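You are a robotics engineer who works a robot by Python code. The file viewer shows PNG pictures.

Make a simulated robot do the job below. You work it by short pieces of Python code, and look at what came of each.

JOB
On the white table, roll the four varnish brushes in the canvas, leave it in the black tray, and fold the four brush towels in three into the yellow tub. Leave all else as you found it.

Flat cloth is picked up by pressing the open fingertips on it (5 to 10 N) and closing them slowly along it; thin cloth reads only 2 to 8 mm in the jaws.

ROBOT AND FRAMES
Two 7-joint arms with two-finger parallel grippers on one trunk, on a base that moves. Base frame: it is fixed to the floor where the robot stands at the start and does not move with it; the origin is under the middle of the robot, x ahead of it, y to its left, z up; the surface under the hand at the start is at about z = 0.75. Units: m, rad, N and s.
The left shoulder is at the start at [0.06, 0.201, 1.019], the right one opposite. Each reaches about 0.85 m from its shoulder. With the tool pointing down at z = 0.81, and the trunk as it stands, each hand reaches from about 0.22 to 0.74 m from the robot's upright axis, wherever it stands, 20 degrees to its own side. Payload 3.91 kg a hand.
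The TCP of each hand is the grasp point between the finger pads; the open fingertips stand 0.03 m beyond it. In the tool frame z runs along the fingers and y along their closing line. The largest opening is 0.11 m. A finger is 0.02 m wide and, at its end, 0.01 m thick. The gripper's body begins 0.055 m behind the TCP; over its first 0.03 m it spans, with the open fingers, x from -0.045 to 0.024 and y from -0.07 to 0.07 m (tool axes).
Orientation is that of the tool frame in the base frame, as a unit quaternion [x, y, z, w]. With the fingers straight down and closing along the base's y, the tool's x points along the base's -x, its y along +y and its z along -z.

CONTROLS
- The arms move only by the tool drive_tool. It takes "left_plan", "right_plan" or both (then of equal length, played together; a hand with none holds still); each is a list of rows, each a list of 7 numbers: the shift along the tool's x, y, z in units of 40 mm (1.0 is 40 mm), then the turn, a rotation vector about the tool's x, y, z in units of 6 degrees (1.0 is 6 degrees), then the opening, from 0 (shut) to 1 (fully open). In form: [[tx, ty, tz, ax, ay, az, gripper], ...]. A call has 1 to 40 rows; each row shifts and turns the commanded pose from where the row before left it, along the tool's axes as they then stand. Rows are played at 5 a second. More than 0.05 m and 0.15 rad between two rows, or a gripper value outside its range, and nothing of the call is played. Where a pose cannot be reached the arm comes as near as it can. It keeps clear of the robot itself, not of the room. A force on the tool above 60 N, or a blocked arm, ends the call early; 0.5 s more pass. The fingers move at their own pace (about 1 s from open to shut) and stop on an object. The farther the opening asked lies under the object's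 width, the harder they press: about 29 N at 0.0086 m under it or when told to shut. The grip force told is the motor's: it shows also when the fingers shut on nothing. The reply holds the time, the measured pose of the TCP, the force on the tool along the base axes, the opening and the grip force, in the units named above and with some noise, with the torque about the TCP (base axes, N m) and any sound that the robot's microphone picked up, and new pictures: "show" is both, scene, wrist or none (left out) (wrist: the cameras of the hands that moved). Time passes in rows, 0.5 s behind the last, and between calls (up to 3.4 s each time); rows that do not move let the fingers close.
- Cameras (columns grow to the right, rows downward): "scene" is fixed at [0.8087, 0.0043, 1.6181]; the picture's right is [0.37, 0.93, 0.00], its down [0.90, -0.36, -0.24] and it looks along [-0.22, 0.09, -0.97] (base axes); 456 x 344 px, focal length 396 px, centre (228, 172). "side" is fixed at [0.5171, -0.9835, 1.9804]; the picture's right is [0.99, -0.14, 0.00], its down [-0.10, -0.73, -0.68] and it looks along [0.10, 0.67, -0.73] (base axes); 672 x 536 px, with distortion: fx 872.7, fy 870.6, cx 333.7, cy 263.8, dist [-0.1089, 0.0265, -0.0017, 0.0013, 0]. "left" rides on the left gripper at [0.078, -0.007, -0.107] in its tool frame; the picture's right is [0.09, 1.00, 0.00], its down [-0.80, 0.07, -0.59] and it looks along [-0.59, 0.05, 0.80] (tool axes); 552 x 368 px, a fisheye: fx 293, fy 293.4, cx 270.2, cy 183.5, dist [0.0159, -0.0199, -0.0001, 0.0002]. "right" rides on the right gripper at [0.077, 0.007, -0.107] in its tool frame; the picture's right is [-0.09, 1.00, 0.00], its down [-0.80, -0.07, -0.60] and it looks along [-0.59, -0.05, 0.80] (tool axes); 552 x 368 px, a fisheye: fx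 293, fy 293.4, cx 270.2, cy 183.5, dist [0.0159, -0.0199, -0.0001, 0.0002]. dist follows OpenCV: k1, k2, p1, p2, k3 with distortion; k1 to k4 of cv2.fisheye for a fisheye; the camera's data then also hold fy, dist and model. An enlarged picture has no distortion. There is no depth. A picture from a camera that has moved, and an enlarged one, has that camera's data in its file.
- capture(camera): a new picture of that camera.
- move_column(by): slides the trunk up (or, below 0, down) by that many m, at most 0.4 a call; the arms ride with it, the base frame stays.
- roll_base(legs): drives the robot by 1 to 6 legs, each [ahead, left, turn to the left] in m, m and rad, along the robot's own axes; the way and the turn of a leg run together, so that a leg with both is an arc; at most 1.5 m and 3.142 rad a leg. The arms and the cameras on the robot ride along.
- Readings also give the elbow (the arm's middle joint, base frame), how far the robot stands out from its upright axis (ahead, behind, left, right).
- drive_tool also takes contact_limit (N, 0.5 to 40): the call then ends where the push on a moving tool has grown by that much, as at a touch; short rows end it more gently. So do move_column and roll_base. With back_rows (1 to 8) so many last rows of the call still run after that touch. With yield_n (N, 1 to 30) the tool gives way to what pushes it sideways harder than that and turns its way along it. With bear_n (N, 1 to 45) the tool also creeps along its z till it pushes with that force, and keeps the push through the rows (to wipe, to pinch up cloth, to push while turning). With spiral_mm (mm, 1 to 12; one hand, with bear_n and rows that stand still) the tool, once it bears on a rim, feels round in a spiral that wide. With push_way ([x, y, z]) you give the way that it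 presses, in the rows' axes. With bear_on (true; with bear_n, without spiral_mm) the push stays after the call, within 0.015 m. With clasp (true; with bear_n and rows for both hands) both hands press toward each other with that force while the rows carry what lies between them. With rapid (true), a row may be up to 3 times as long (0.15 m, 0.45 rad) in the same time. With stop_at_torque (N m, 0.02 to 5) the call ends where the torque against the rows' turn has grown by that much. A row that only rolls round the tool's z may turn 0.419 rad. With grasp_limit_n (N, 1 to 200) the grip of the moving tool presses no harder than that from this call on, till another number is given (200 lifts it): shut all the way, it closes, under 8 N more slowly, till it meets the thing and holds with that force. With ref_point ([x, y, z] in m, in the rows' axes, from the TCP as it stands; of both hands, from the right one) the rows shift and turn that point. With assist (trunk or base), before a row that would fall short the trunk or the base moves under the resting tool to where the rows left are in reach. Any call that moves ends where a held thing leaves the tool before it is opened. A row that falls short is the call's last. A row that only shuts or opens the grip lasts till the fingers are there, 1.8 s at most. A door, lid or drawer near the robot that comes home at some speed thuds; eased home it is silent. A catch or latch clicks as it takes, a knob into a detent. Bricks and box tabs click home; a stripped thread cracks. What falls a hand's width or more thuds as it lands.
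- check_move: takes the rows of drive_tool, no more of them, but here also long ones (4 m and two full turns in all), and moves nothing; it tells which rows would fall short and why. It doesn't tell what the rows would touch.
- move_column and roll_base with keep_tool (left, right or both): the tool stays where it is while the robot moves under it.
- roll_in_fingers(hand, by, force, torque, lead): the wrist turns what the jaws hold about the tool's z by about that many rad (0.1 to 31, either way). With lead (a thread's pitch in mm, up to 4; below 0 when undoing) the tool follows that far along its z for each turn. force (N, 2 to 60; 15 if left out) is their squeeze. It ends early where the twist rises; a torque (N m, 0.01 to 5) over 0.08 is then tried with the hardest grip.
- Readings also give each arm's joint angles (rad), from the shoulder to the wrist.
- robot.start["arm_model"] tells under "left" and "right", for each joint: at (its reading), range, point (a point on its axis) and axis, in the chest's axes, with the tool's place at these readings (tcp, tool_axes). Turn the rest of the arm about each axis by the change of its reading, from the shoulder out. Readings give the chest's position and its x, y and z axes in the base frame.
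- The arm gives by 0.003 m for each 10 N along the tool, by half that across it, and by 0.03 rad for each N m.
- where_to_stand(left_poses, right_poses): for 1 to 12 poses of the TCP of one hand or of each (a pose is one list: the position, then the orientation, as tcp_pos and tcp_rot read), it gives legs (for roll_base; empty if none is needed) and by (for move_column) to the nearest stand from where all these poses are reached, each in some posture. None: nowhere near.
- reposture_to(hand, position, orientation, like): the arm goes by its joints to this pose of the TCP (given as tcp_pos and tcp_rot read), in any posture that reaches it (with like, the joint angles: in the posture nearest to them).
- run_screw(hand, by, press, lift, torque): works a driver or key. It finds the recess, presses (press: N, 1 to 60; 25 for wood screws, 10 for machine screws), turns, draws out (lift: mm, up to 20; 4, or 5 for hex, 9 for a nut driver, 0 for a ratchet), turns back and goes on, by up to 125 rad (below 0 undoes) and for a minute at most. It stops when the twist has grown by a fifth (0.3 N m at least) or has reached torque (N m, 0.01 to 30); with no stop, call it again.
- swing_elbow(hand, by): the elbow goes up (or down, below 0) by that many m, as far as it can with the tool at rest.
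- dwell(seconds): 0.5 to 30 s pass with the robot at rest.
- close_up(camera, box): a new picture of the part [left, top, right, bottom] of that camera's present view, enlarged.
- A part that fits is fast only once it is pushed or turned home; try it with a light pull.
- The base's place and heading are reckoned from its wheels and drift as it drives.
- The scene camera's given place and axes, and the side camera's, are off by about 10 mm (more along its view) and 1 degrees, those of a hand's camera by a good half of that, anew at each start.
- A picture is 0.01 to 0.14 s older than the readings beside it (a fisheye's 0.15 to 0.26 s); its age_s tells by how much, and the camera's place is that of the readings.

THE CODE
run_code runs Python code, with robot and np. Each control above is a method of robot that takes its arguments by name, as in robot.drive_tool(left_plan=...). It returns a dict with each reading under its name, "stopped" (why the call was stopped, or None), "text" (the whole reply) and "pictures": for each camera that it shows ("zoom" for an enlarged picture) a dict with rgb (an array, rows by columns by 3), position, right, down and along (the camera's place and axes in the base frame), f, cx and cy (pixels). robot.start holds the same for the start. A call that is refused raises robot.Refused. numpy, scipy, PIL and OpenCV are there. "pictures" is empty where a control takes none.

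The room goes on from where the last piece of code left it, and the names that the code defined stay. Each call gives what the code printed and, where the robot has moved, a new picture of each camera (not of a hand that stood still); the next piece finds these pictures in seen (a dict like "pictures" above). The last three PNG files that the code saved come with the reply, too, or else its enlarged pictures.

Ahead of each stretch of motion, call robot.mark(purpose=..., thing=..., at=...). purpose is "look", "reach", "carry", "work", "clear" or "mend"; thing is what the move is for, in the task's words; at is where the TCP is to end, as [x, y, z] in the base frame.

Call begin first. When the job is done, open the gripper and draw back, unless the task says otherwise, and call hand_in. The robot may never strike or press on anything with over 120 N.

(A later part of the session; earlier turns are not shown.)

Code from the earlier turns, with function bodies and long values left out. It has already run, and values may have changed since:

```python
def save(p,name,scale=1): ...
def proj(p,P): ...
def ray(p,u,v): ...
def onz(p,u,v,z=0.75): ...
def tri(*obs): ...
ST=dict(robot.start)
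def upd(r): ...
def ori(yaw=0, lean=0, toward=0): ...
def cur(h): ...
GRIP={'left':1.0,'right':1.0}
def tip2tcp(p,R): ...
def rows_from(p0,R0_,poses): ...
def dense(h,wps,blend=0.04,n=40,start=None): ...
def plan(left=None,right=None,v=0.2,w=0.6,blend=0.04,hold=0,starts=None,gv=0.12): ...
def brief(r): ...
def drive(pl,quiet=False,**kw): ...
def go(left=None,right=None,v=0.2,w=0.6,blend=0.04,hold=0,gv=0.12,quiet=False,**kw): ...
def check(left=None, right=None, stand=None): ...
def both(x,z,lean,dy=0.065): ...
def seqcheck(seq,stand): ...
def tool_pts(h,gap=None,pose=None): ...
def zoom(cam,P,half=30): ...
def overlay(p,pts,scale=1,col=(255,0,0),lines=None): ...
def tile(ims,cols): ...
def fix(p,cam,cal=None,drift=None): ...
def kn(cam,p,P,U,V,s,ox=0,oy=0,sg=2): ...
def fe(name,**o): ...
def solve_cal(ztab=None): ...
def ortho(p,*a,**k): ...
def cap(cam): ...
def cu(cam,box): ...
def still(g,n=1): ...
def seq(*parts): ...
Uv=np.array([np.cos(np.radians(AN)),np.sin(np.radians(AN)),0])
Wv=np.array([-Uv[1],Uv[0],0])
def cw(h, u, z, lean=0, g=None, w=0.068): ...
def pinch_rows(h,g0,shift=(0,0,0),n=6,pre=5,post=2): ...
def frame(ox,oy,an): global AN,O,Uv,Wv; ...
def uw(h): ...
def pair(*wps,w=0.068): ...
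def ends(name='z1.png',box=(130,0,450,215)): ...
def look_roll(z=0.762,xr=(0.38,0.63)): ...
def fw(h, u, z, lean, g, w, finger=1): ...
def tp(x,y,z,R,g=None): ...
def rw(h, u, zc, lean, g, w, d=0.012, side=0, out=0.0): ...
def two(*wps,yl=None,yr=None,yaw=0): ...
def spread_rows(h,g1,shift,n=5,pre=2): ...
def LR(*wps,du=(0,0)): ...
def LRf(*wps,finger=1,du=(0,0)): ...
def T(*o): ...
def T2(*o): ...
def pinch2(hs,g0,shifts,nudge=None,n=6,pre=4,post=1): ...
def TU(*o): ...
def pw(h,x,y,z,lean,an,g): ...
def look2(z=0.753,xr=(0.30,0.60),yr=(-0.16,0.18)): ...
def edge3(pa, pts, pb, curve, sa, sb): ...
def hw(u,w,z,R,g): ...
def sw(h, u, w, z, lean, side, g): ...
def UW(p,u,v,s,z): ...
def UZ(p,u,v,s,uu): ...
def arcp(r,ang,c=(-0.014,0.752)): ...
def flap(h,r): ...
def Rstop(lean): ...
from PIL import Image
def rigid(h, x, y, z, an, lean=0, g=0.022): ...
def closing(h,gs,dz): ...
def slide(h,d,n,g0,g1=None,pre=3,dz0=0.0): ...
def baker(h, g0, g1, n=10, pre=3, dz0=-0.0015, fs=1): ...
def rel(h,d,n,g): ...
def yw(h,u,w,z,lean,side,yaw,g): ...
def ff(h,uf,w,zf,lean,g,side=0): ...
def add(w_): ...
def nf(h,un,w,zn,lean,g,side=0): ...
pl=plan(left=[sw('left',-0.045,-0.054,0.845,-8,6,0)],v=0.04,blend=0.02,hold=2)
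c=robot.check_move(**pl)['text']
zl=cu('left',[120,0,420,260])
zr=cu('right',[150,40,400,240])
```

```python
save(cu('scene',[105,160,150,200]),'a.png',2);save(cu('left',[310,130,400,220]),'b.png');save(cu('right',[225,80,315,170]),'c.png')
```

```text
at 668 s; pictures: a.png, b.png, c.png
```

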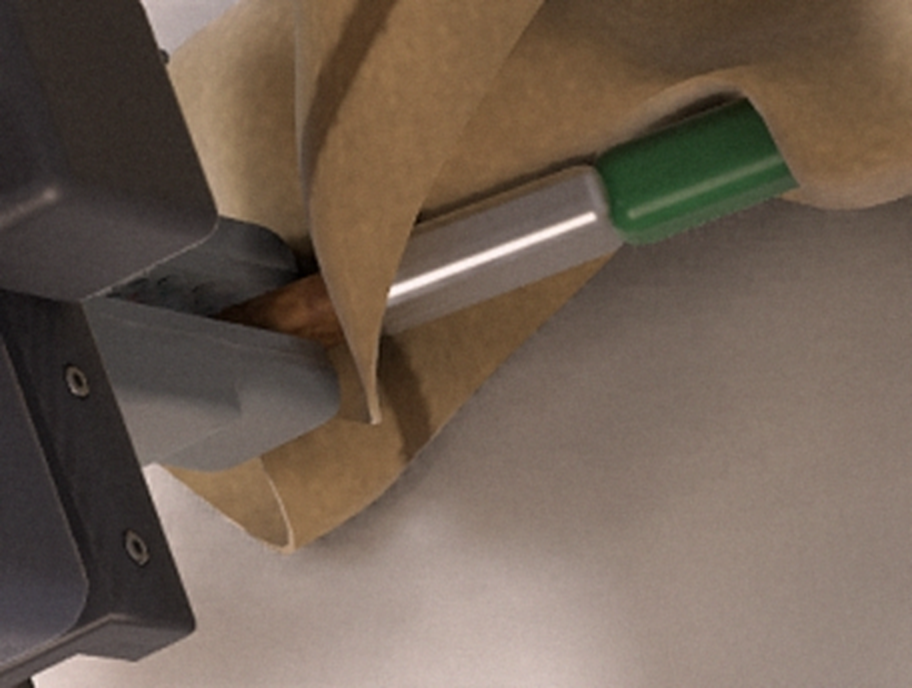

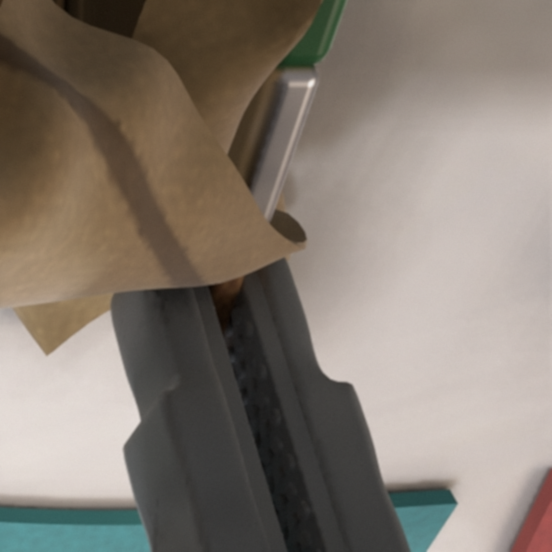

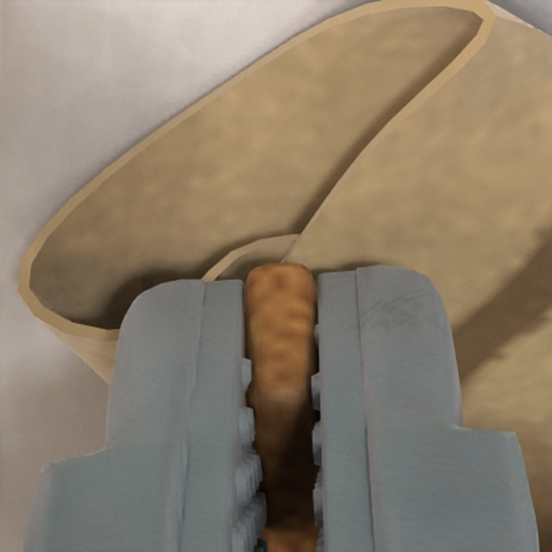

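```python
pl=plan(left=[sw('left',-0.062,-0.055,0.835,-8,6,0)],v=0.03,blend=0.02,hold=3)
c=robot.check_move(**pl)['text'];assert 'every row' in c,c
drive(pl,contact_limit=8);print(uw('left'),uw('right'))
save(cu('scene',[90,100,220,215]),'a.png',2)
zl=cu('left',[150,20,450,260]);zr=cu('right',[150,40,400,240])
tile([Image.fromarray(zr['rgb']),Image.fromarray(zl['rgb'])],2).save('b.png')
```

```text
t=669.5 stopped=stopped in row 6 (left hand): the force on the tool changed by as much as was asked; the commanded pose now lies on the row's line, as far along as the tool got
 left p=[0.4136, -0.0563, 0.8657] F=[5.9, -2.4, -2.6] gap=0.0020 gf=29.4 j=[-1.17, 0.82, -0.53, 2.0, 0.21, 0.46, -1.0]
 right p=[0.5282, -0.1467, 0.7974] F=[-6.0, 2.3, 2.9] gap=0.0048 gf=28.9 j=[0.19, 0.8, 0.22, 1.76, -0.37, 0.66, -1.31]
 base [0.0583, 0.0003, -0.002] chest z 1.019
 left joints allow a turn about the tool's z of: [3.142, -4.363] | stopped in row 6 (left hand): the force on the tool changed by as much as was asked; the commanded pose now lies on the row's line, as far along as the tool got
[-0.0516 -0.0565  0.8363] [ 0.0571 -0.1353  0.7686]
at 670 s; pictures: scene, right, left, side, a.png, b.png
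```

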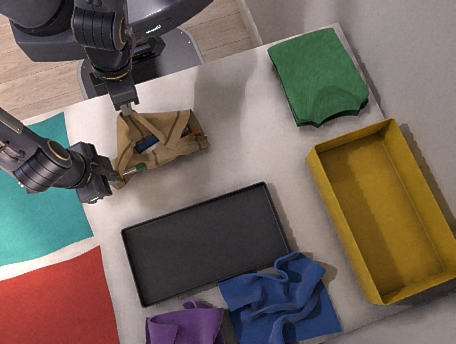

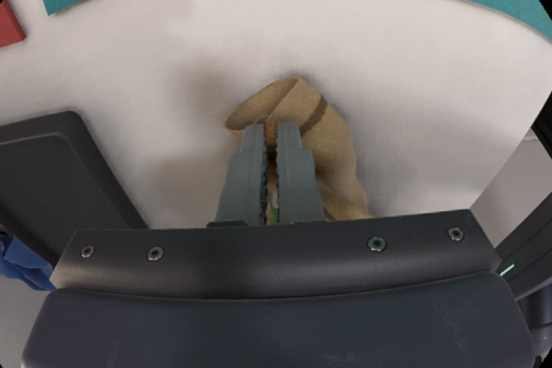

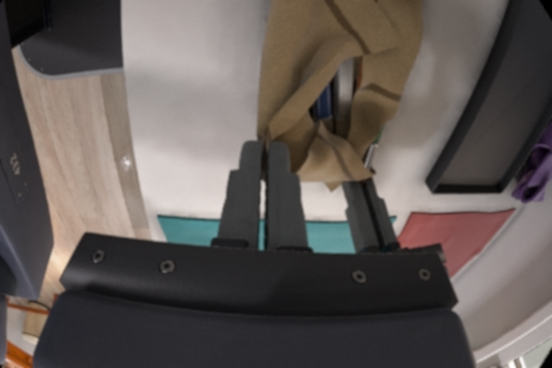

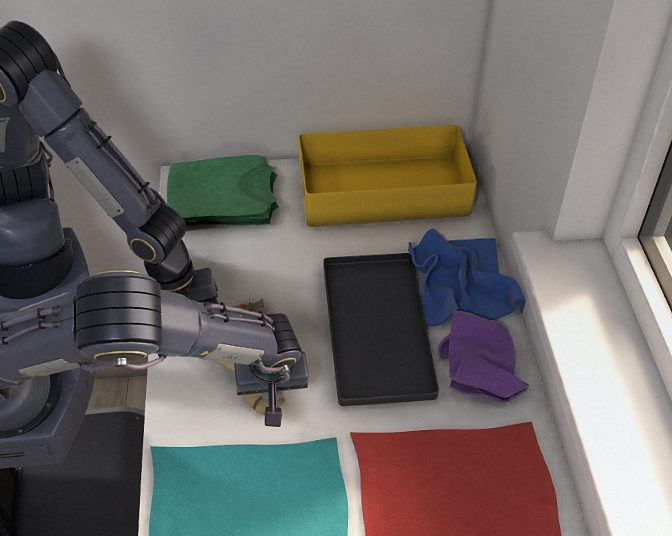

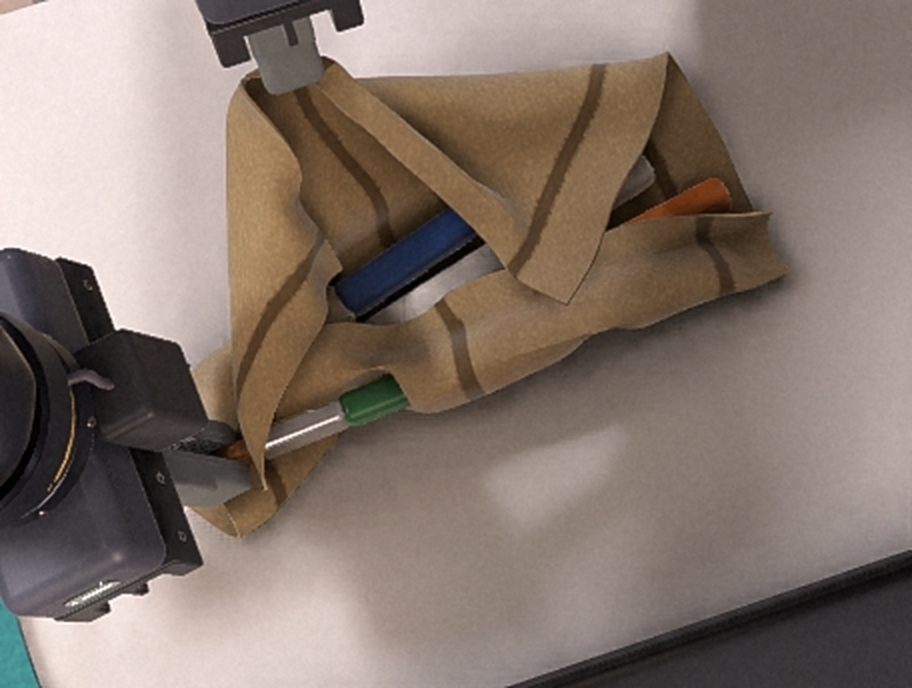

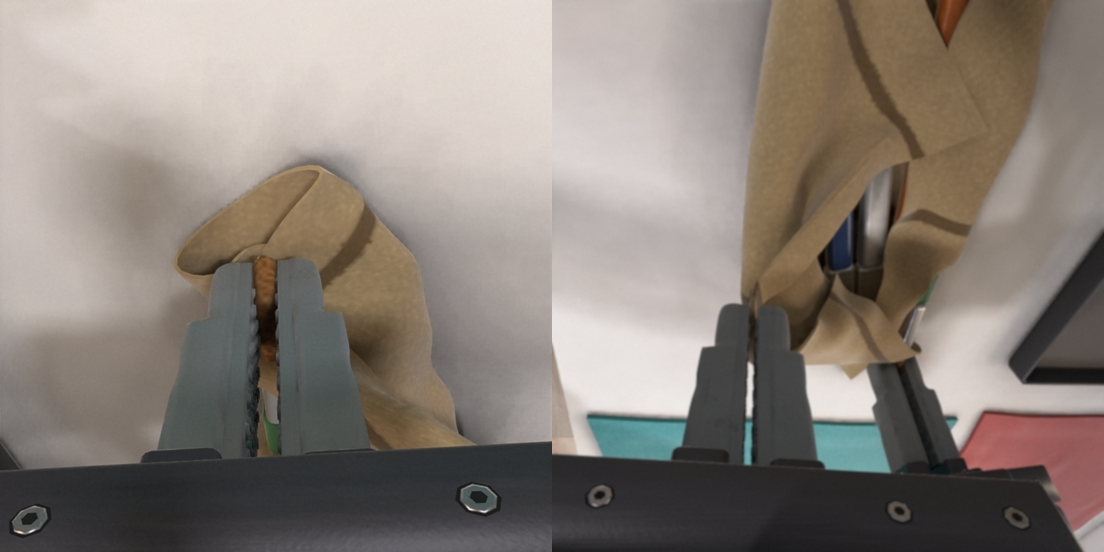

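```python
pl=plan(left=[sw('left',-0.008,-0.058,0.838,-8,6,0)],right=[sw('right',0.072,-0.137,0.766,0,15,0)],v=0.06,hold=1)
drive(pl);print(uw('left'),uw('right'))
drive({'right_plan':still(0.015,2)});print(uw('left'),uw('right'))
save(cu('scene',[95,150,165,205]),'a.png',2)
zl=cu('left',[260,110,390,240]);zr=cu('right',[200,70,340,210])
tile([Image.fromarray(zr['rgb']),Image.fromarray(zl['rgb'])],2).save('b.png')
```

```text
t=674.6 stopped=None
 left p=[0.4557, -0.0572, 0.8675] F=[0.7, 0.1, -0.2] gap=0.0020 gf=28.8 j=[-1.04, 0.85, -0.5, 1.85, 0.19, 0.56, -1.07]
 right p=[0.5439, -0.1487, 0.7943] F=[-0.9, 0.2, 0.7] gap=0.0048 gf=28.8 j=[0.16, 0.82, 0.19, 1.73, -0.39, 0.63, -1.28]
 base [0.0583, 0.0003, -0.002] chest z 1.019
 left joints allow a turn about the tool's z of: [2.967, -4.712] | right joints allow a turn about the tool's z of: [5.236, -2.269]
[-0.0104 -0.0574  0.8379] [ 0.074  -0.1378  0.7653]
t=675.6 stopped=None
 left p=[0.4556, -0.057, 0.8677] F=[0.2, -0.1, -0.1] gap=0.0020 gf=29.1 j=[-1.04, 0.85, -0.5, 1.85, 0.19, 0.56, -1.07]
 right p=[0.5443, -0.1487, 0.7942] F=[-0.2, -0.1, 0.1] gap=0.0148 gf=0.0 j=[0.15, 0.82, 0.18, 1.73, -0.39, 0.62, -1.27]
 base [0.0583, 0.0003, -0.002] chest z 1.019
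 right joints allow a turn about the tool's z of: [5.236, -2.269]
[-0.0105 -0.0572  0.8381] [ 0.0746 -0.138   0.7652]
at 676 s; pictures: scene, right, left, side, a.png, b.png
```

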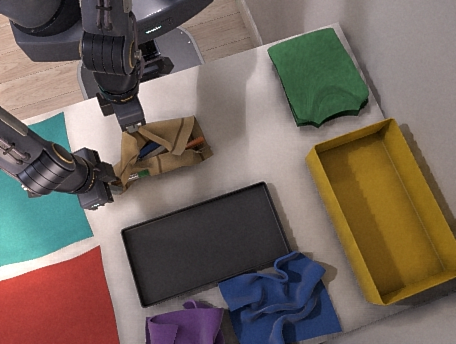

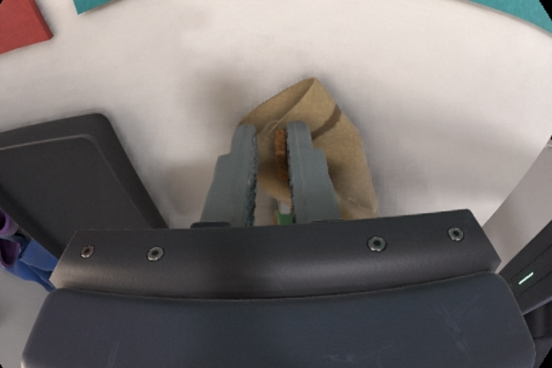

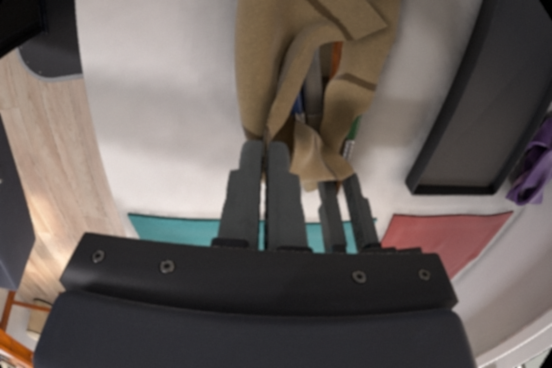

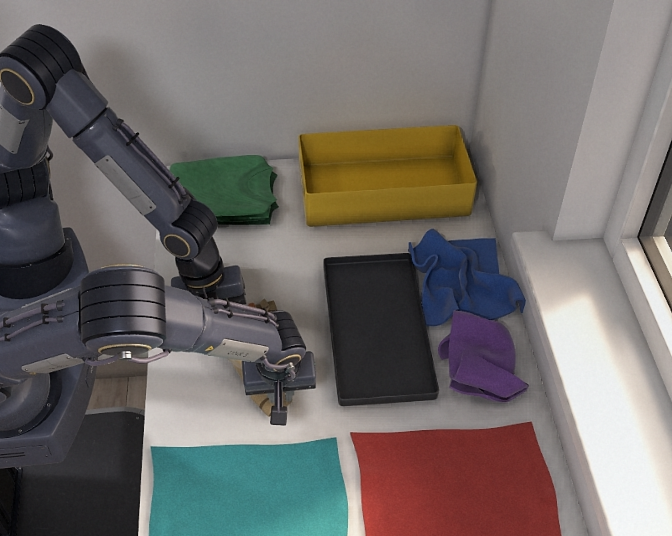

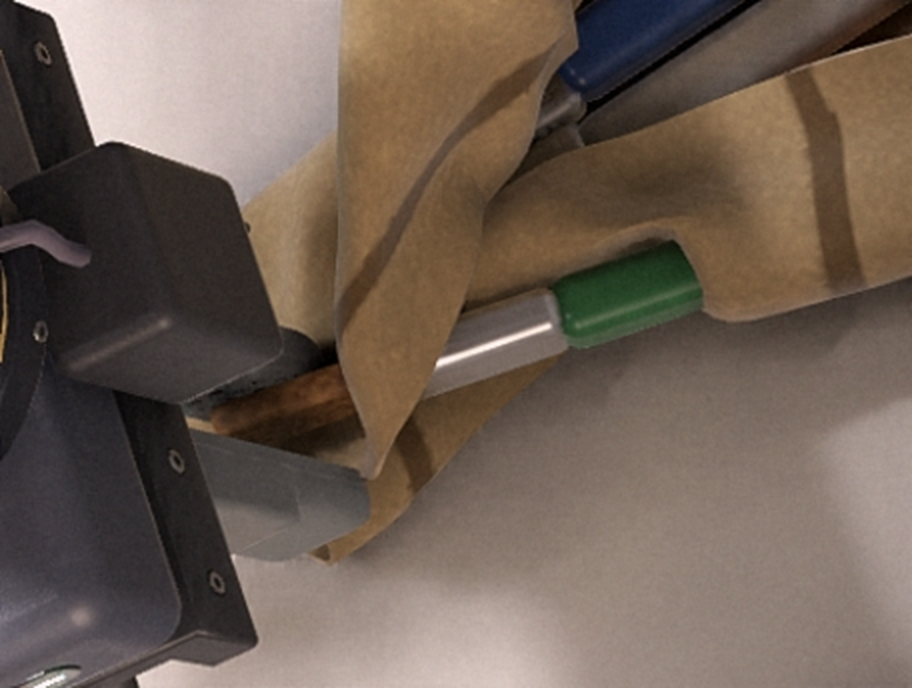

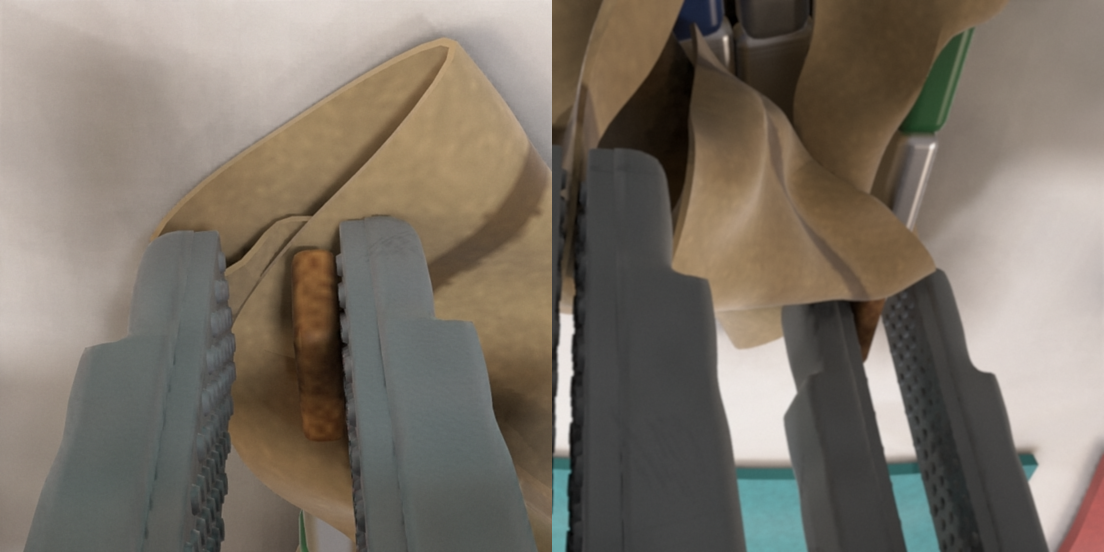

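```python
drive({'right_plan':rel('right',-0.004*Uv-0.002*Wv+[0,0,0.001],1,0.015)+still(0,2)},quiet=True);GRIP['right']=0;print(uw('right'),ST['right_finger_gap'])
pl=plan(left=[sw('left',0.025,-0.06,0.86,-5,6,0),sw('left',0.035,-0.06,0.885,-3,6,0)],right=[sw('right',0.070,-0.14,0.7675,-12,15,0),sw('right',0.070,-0.14,0.7685,-22,15,0)],v=0.04,w=0.3,hold=2)
c=robot.check_move(**pl)['text'];assert 'every row' in c,c
drive(pl,contact_limit=10);print(uw('left'),uw('right'))
save(cu('scene',[90,110,220,215]),'a.png',2)
zl=cu('left',[150,20,450,260]);zr=cu('right',[150,40,400,240])
tile([Image.fromarray(zr['rgb']),Image.fromarray(zl['rgb'])],2).save('b.png')
```

```text
[ 0.0704 -0.1401  0.7666] 0.0048
t=680.1 stopped=None
 left p=[0.5034, -0.0606, 0.9142] F=[0.6, -0.1, -1.8] gap=0.0020 gf=29.1 j=[-0.96, 0.86, -0.51, 1.6, 0.19, 0.86, -1.13]
 right p=[0.5289, -0.1498, 0.7954] F=[-0.9, 0.1, 1.3] gap=0.0048 gf=29.2 j=[-0.09, 0.72, -0.15, 2.07, -0.5, -0.04, -1.08]
 base [0.0583, 0.0003, -0.002] chest z 1.019
 left joints allow a turn about the tool's z of: [2.618, -4.712] | right joints allow a turn about the tool's z of: [6.283, -2.967]
[ 0.0349 -0.0605  0.8844] [ 0.0702 -0.1395  0.7686]
at 680 s; pictures: scene, right, left, side, a.png, b.png
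```

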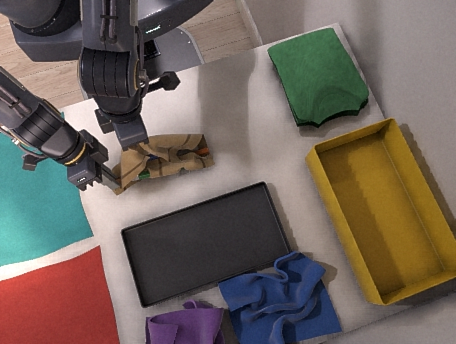

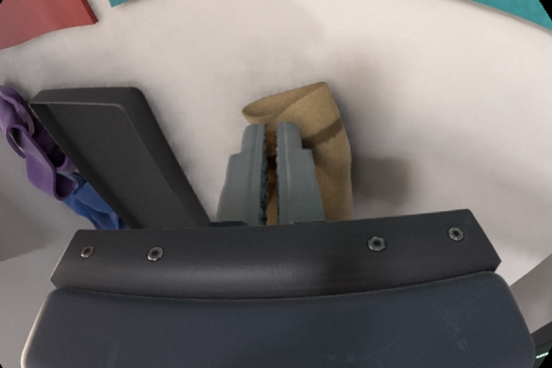

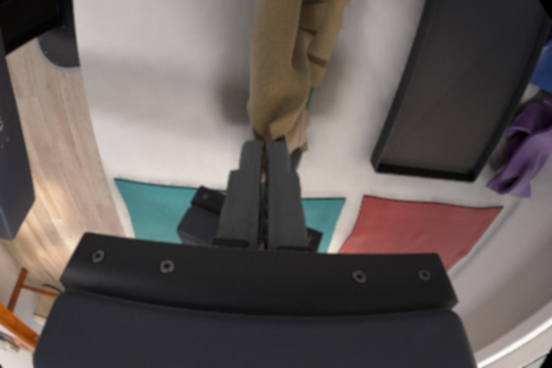

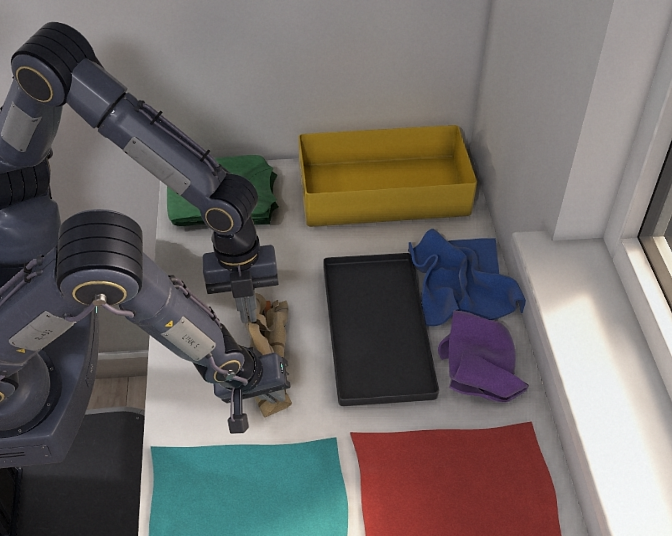

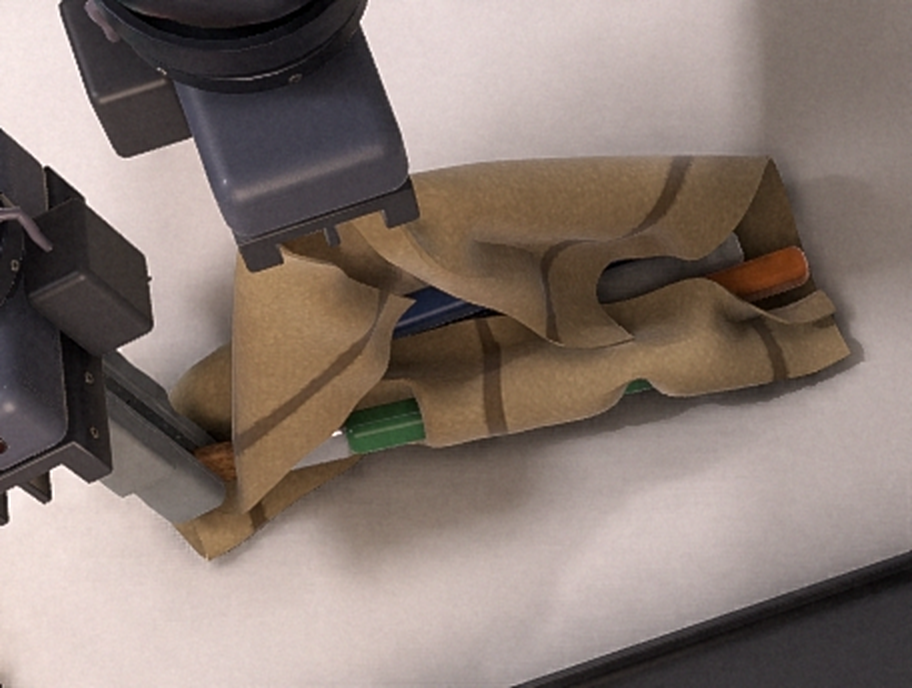

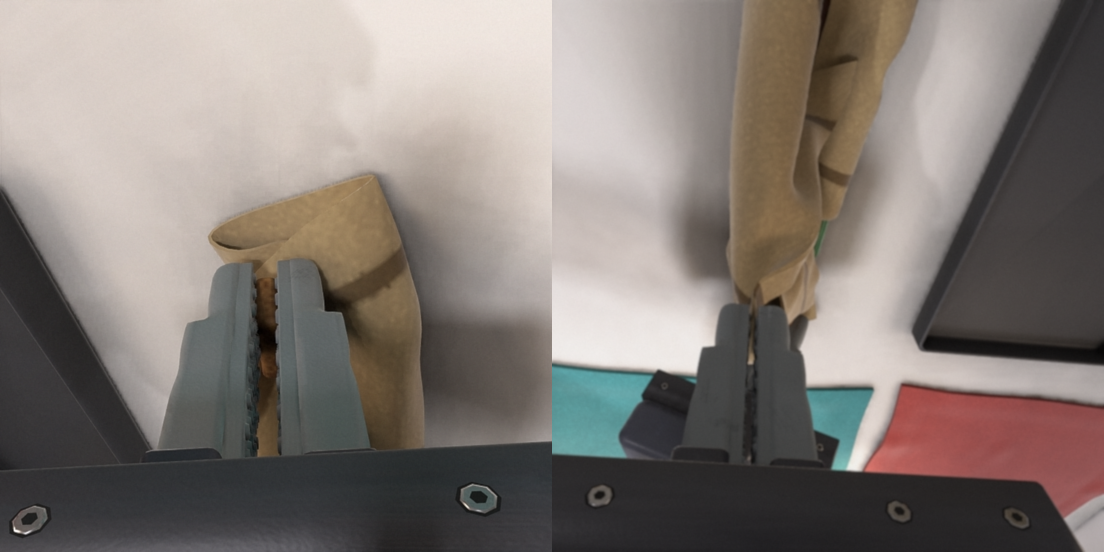

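```python
pl=plan(left=[sw('left',0.033,-0.062,0.899,-3,6,0)],right=[sw('right',0.092,-0.14,0.7675,-28,15,0)],v=0.03,w=0.3,hold=3)
c=robot.check_move(**pl)['text'];assert 'every row' in c,c
drive(pl,contact_limit=12);print(uw('left'),uw('right'))
save(cu('scene',[90,110,220,215]),'a.png',2)
zl=cu('left',[150,20,450,260]);zr=cu('right',[150,40,400,240])
tile([Image.fromarray(zr['rgb']),Image.fromarray(zl['rgb'])],2).save('b.png');save(cu('side',[200,285,330,425]),'c.png')
```

```text
t=682.0 stopped=None
 left p=[0.502, -0.0617, 0.9277] F=[2.4, -1.6, -6.5] gap=0.0020 gf=28.7 j=[-0.97, 0.83, -0.52, 1.6, 0.18, 0.88, -1.11]
 right p=[0.5473, -0.1485, 0.7953] F=[-3.4, 1.5, 5.7] gap=0.0048 gf=28.7 j=[-0.17, 0.76, -0.25, 2.07, -0.47, -0.19, -1.09]
 base [0.0583, 0.0003, -0.002] chest z 1.019
 left joints allow a turn about the tool's z of: [2.618, -4.712] | right joints allow a turn about the tool's z of: [6.283, -2.793]
[ 0.0338 -0.0619  0.8979] [ 0.0914 -0.1385  0.7698]
at 683 s; pictures: scene, right, left, side, a.png, b.png, c.png
```

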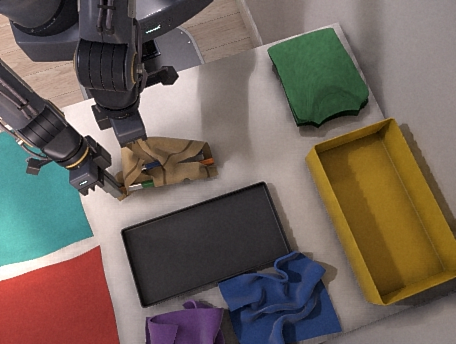

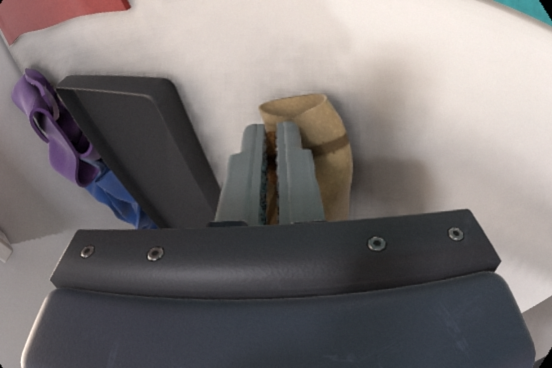

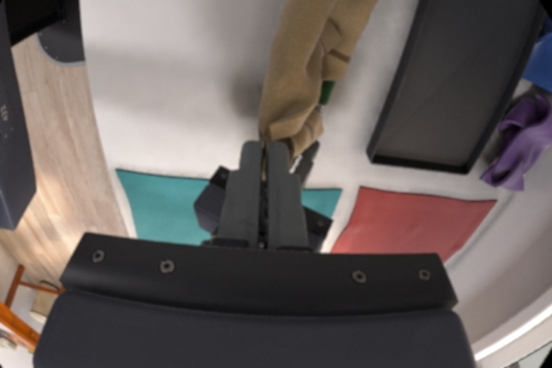

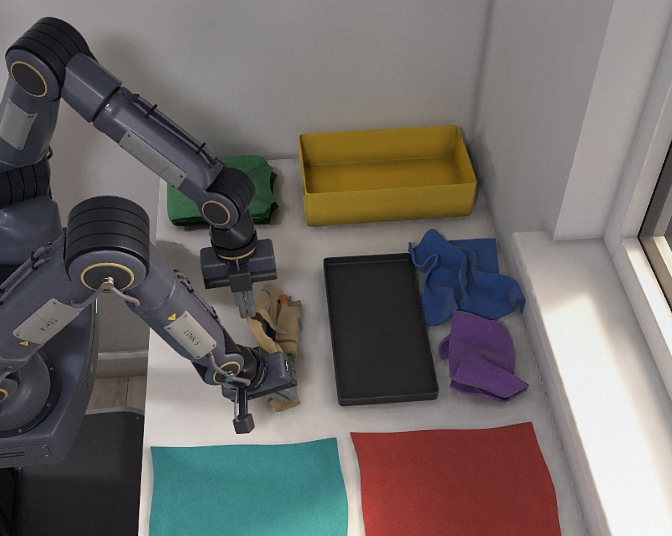

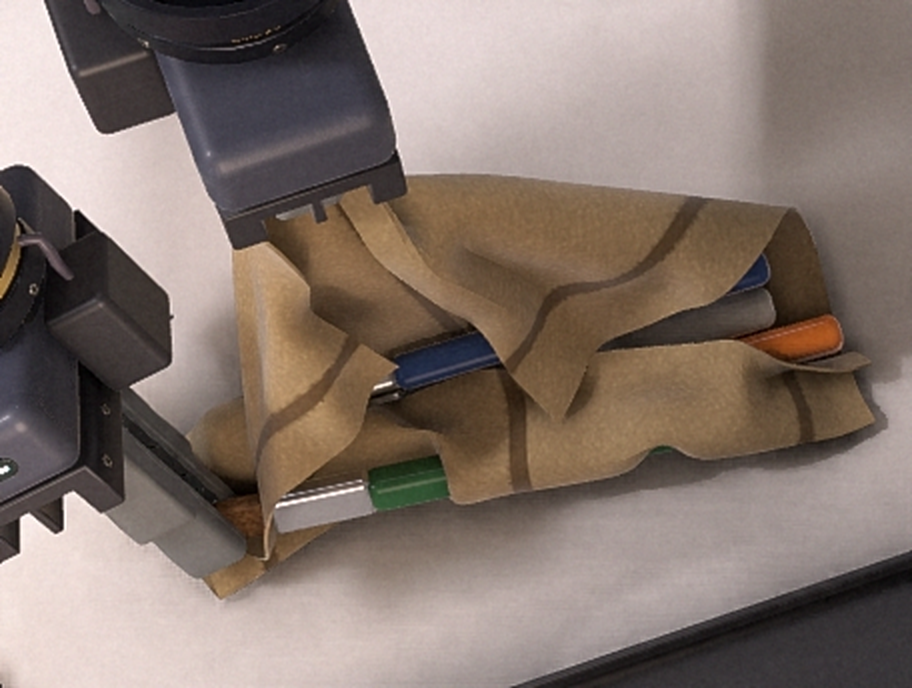

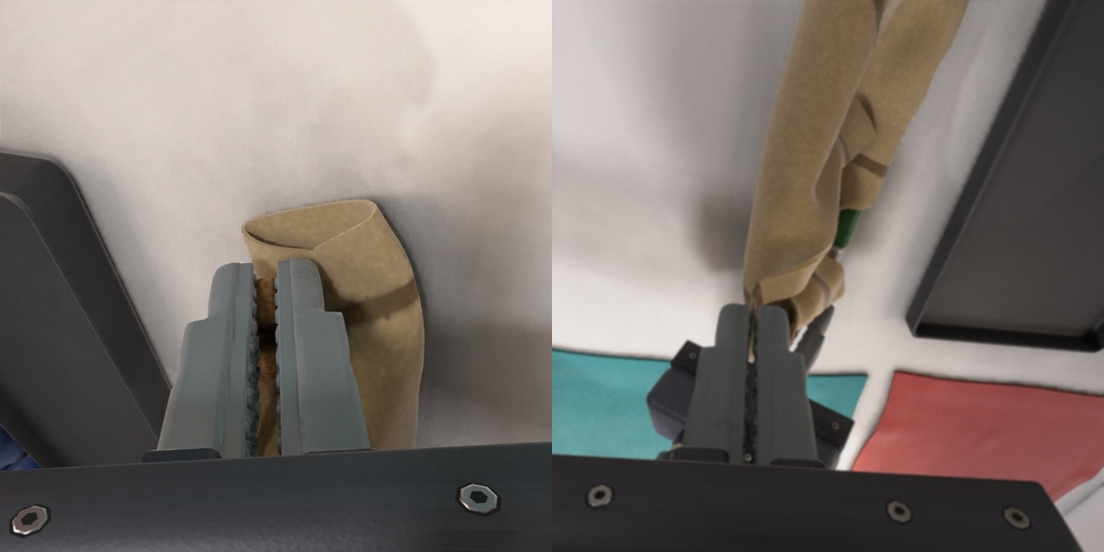

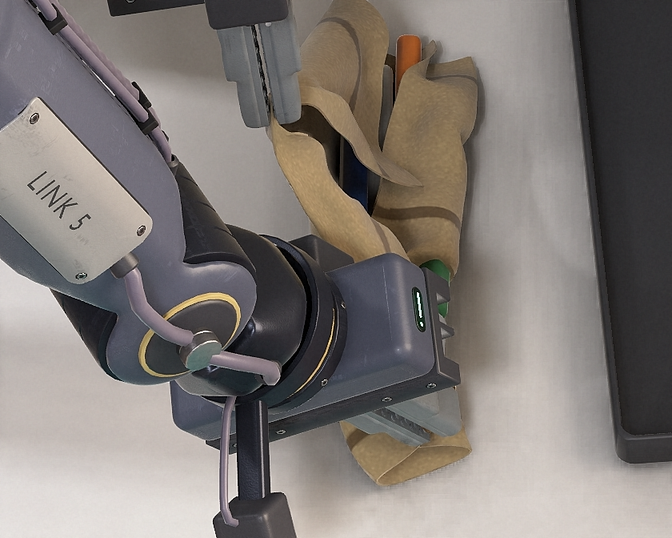

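```python
save(cu('scene',[112,176,142,200]),'a.png',2);save(cu('right',[235,105,305,200]),'b.png');save(cu('side',[262,380,308,418]),'c.png')
```

```text
at 683 s; pictures: a.png, b.png, c.png
```

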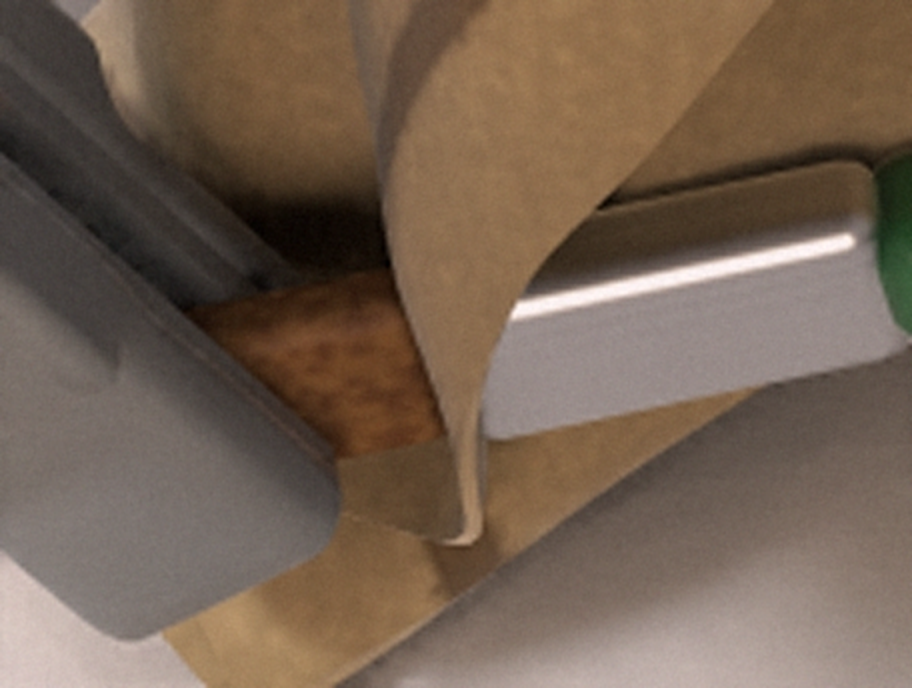

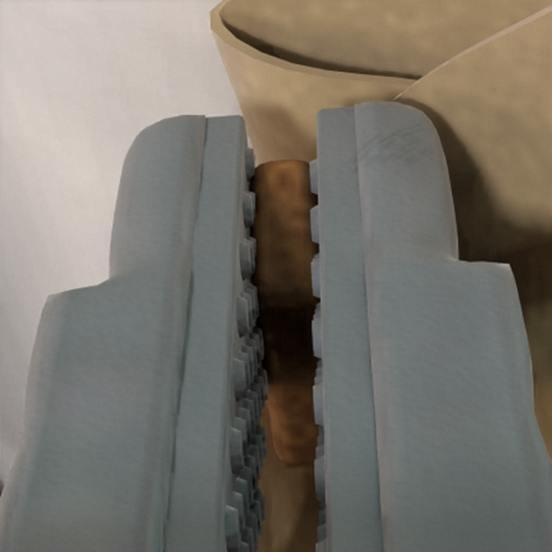

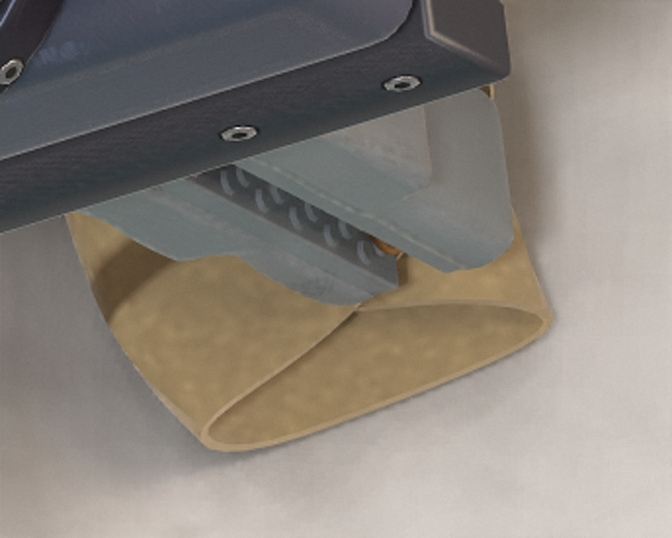

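```python
pl=plan(left=[sw('left',0.012,-0.07,0.866,-5,6,0),sw('left',-0.022,-0.08,0.826,-7,6,0)],right=[sw('right',0.09,-0.139,0.769,-5,15,0),sw('right',0.088,-0.139,0.769,24,15,0)],v=0.08,w=0.5)
c=robot.check_move(**pl)['text'];assert 'every row' in c,c
drive(pl,quiet=True);print(uw('left'),uw('right'),ST['left_contact_force'])
pl=plan(left=[sw('left',-0.056,-0.085,0.808,-8,6,0)],v=0.03,hold=3)
c=robot.check_move(**pl)['text'];assert 'every row' in c,c
drive(pl,contact_limit=12);print(uw('left'),uw('right'))
save(cu('scene',[90,105,220,215]),'a.png',2)
zl=cu('left',[150,20,450,260]);zr=cu('right',[150,40,400,240])
tile([Image.fromarray(zr['rgb']),Image.fromarray(zl['rgb'])],2).save('b.png');save(cu('side',[200,285,330,425]),'c.png')
```

```text
[-0.0221 -0.0805  0.8281] [ 0.0873 -0.1408  0.7664] [3.1, -0.1, -0.7]
t=687.6 stopped=None
 left p=[0.4121, -0.0846, 0.8371] F=[9.6, -1.1, -1.4] gap=0.0024 gf=29.1 j=[-1.15, 0.93, -0.47, 1.93, 0.22, 0.43, -0.95]
 right p=[0.5675, -0.1499, 0.7928] F=[-9.1, 0.8, 2.2] gap=0.0048 gf=29.0 j=[0.16, 1.09, 0.26, 1.22, -0.32, 1.31, -1.38]
 base [0.0583, 0.0003, -0.002] chest z 1.019
 left joints allow a turn about the tool's z of: [3.142, -4.712]
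[-0.0534 -0.0847  0.8076] [ 0.085  -0.1399  0.7664]
at 688 s; pictures: scene, right, left, side, a.png, b.png, c.png
```

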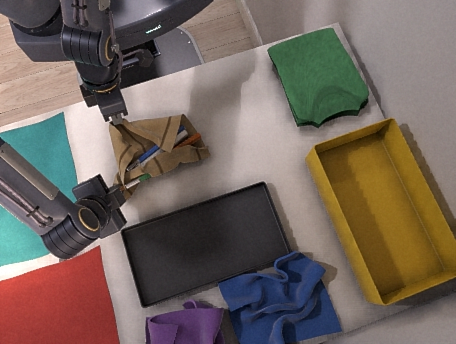

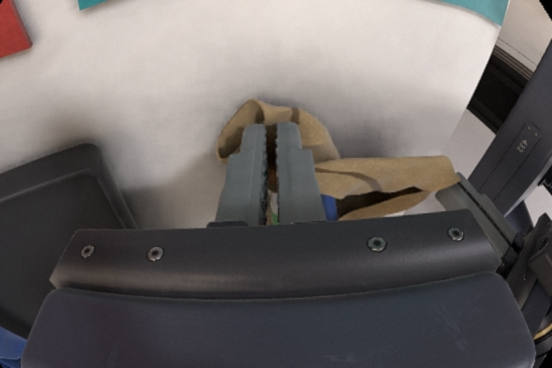

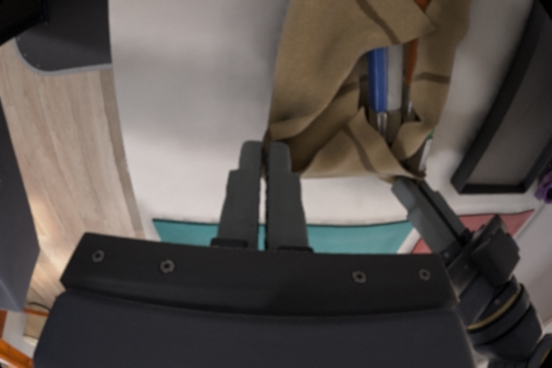

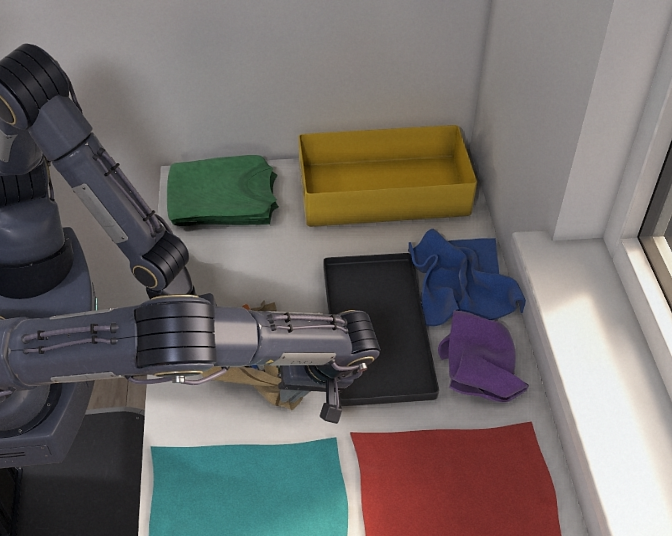

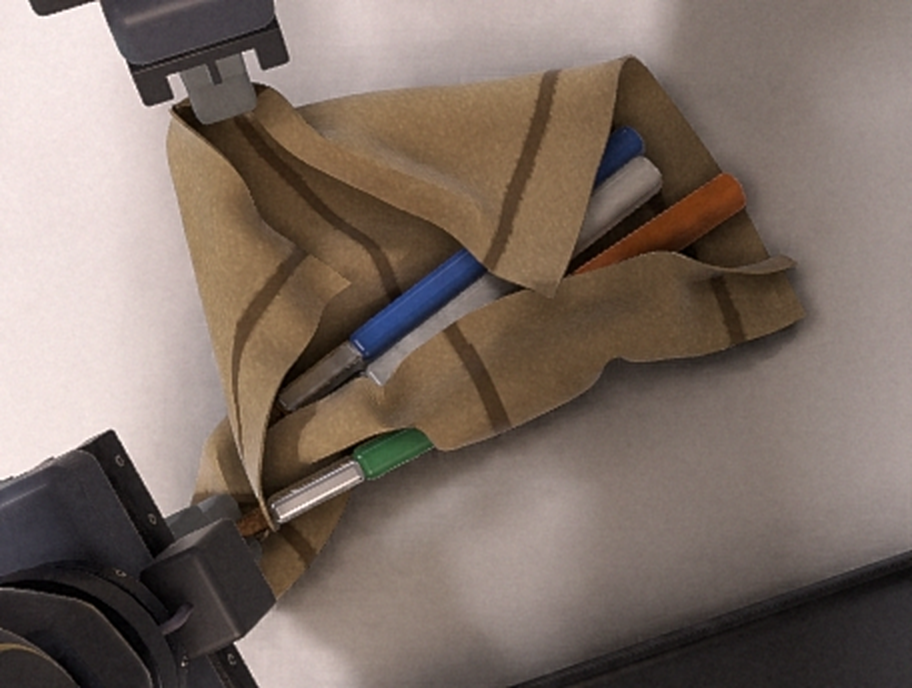

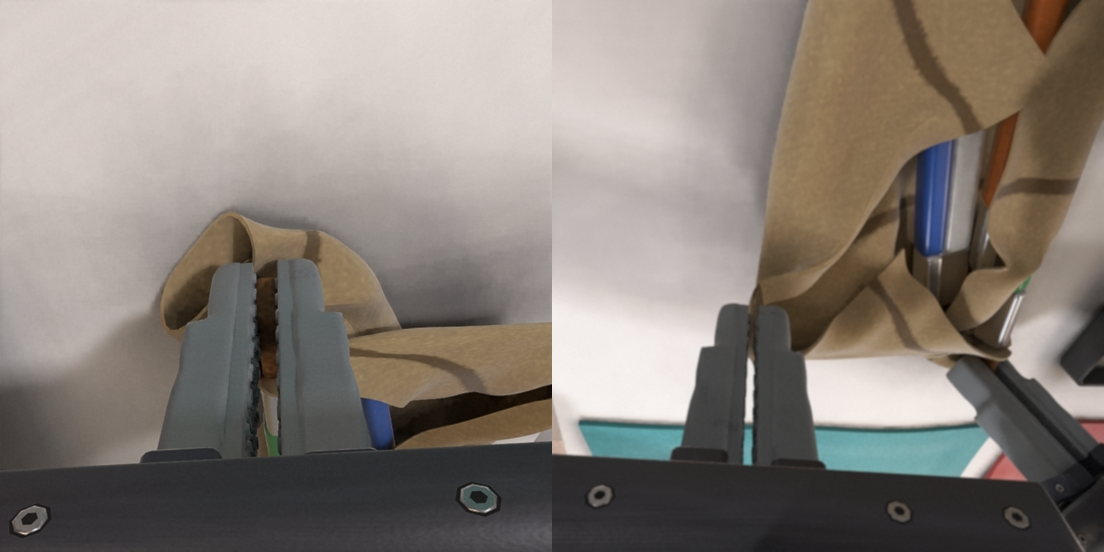

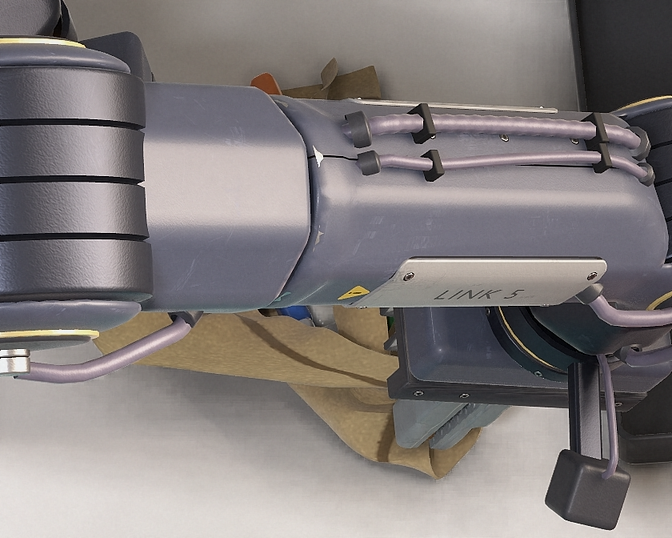

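```python
save(cu('scene',[113,174,143,198]),'a.png',2);save(cu('right',[245,140,335,230]),'b.png');save(cu('left',[385,140,445,200]),'c.png')
```

```text
at 688 s; pictures: a.png, b.png, c.png
```

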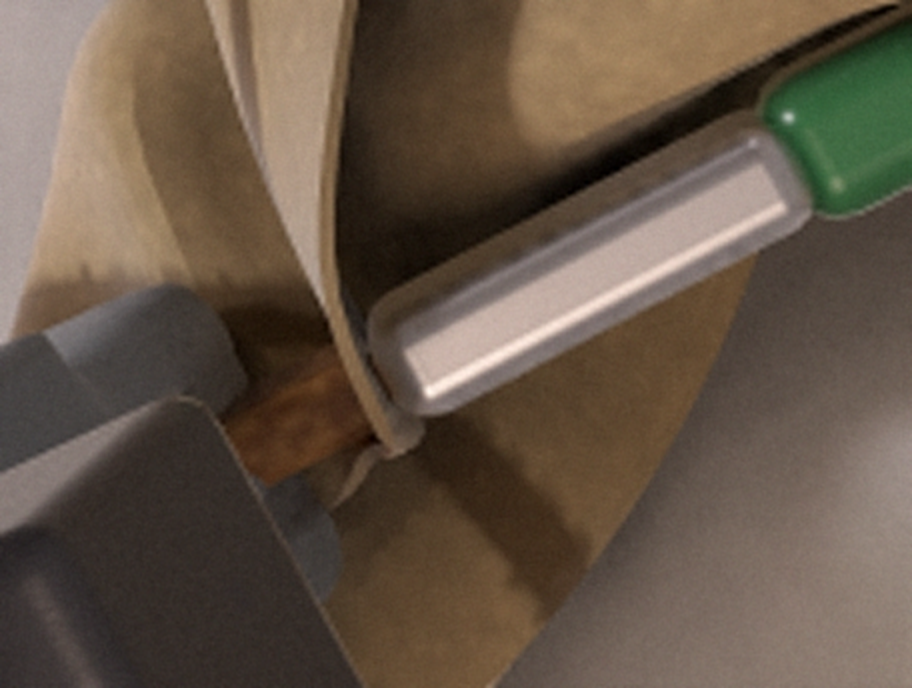

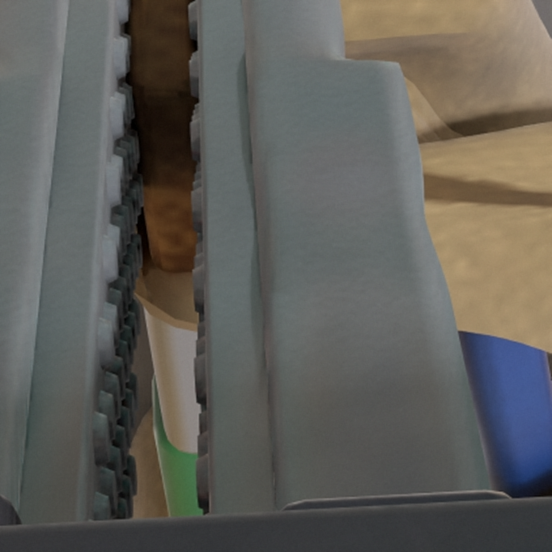

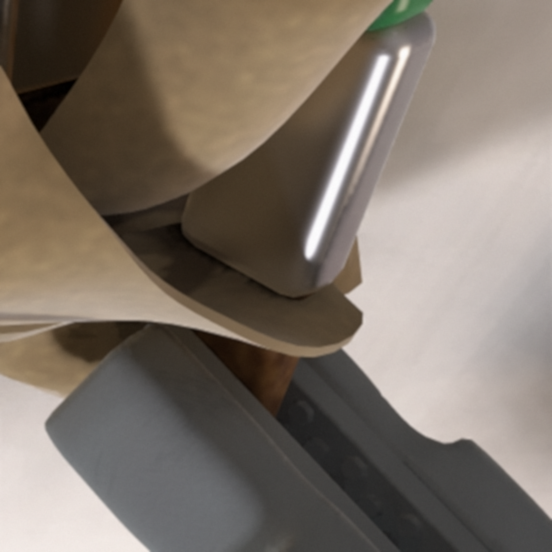

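```python
for ln,ul,zl_ in ((0,-0.056,0.814),(-30,-0.046,0.83),(24,-0.060,0.808)):
    pl=plan(left=[sw('left',ul,-0.085,zl_,-8,6,0)],right=[sw('right',0.086,-0.14,0.7675,ln,15,0)],v=0.05,w=0.45,hold=2)
    c=robot.check_move(**pl)['text'];assert 'every row' in c,c
    r=drive(pl,quiet=True);F=np.array(ST['left_contact_force']);print(ln,uw('left'),uw('right'),F,ST['left_finger_gap'],ST['right_finger_gap'])
    if np.linalg.norm(F)<4 or r['stopped']: break
save(cu('scene',[90,105,220,215]),'a.png',2)
save(cu('scene',[113,174,143,198]),'b.png',2);save(cu('left',[370,130,450,210]),'c.png')
```

```text
0 [-0.0556 -0.0847  0.8141] [ 0.0853 -0.1402  0.7673] [11.  -1.  -2.7] 0.0028 0.0048
-30 [-0.0473 -0.0849  0.829 ] [ 0.0876 -0.1404  0.768 ] [ 6.9  0.2 -2.8] 0.0022 0.0048
24 [-0.0602 -0.0849  0.8089] [ 0.0866 -0.1401  0.768 ] [ 6.1 -0.5 -0.2] 0.002 0.0048
at 695 s; pictures: scene, left, side, a.png, b.png, c.png
```

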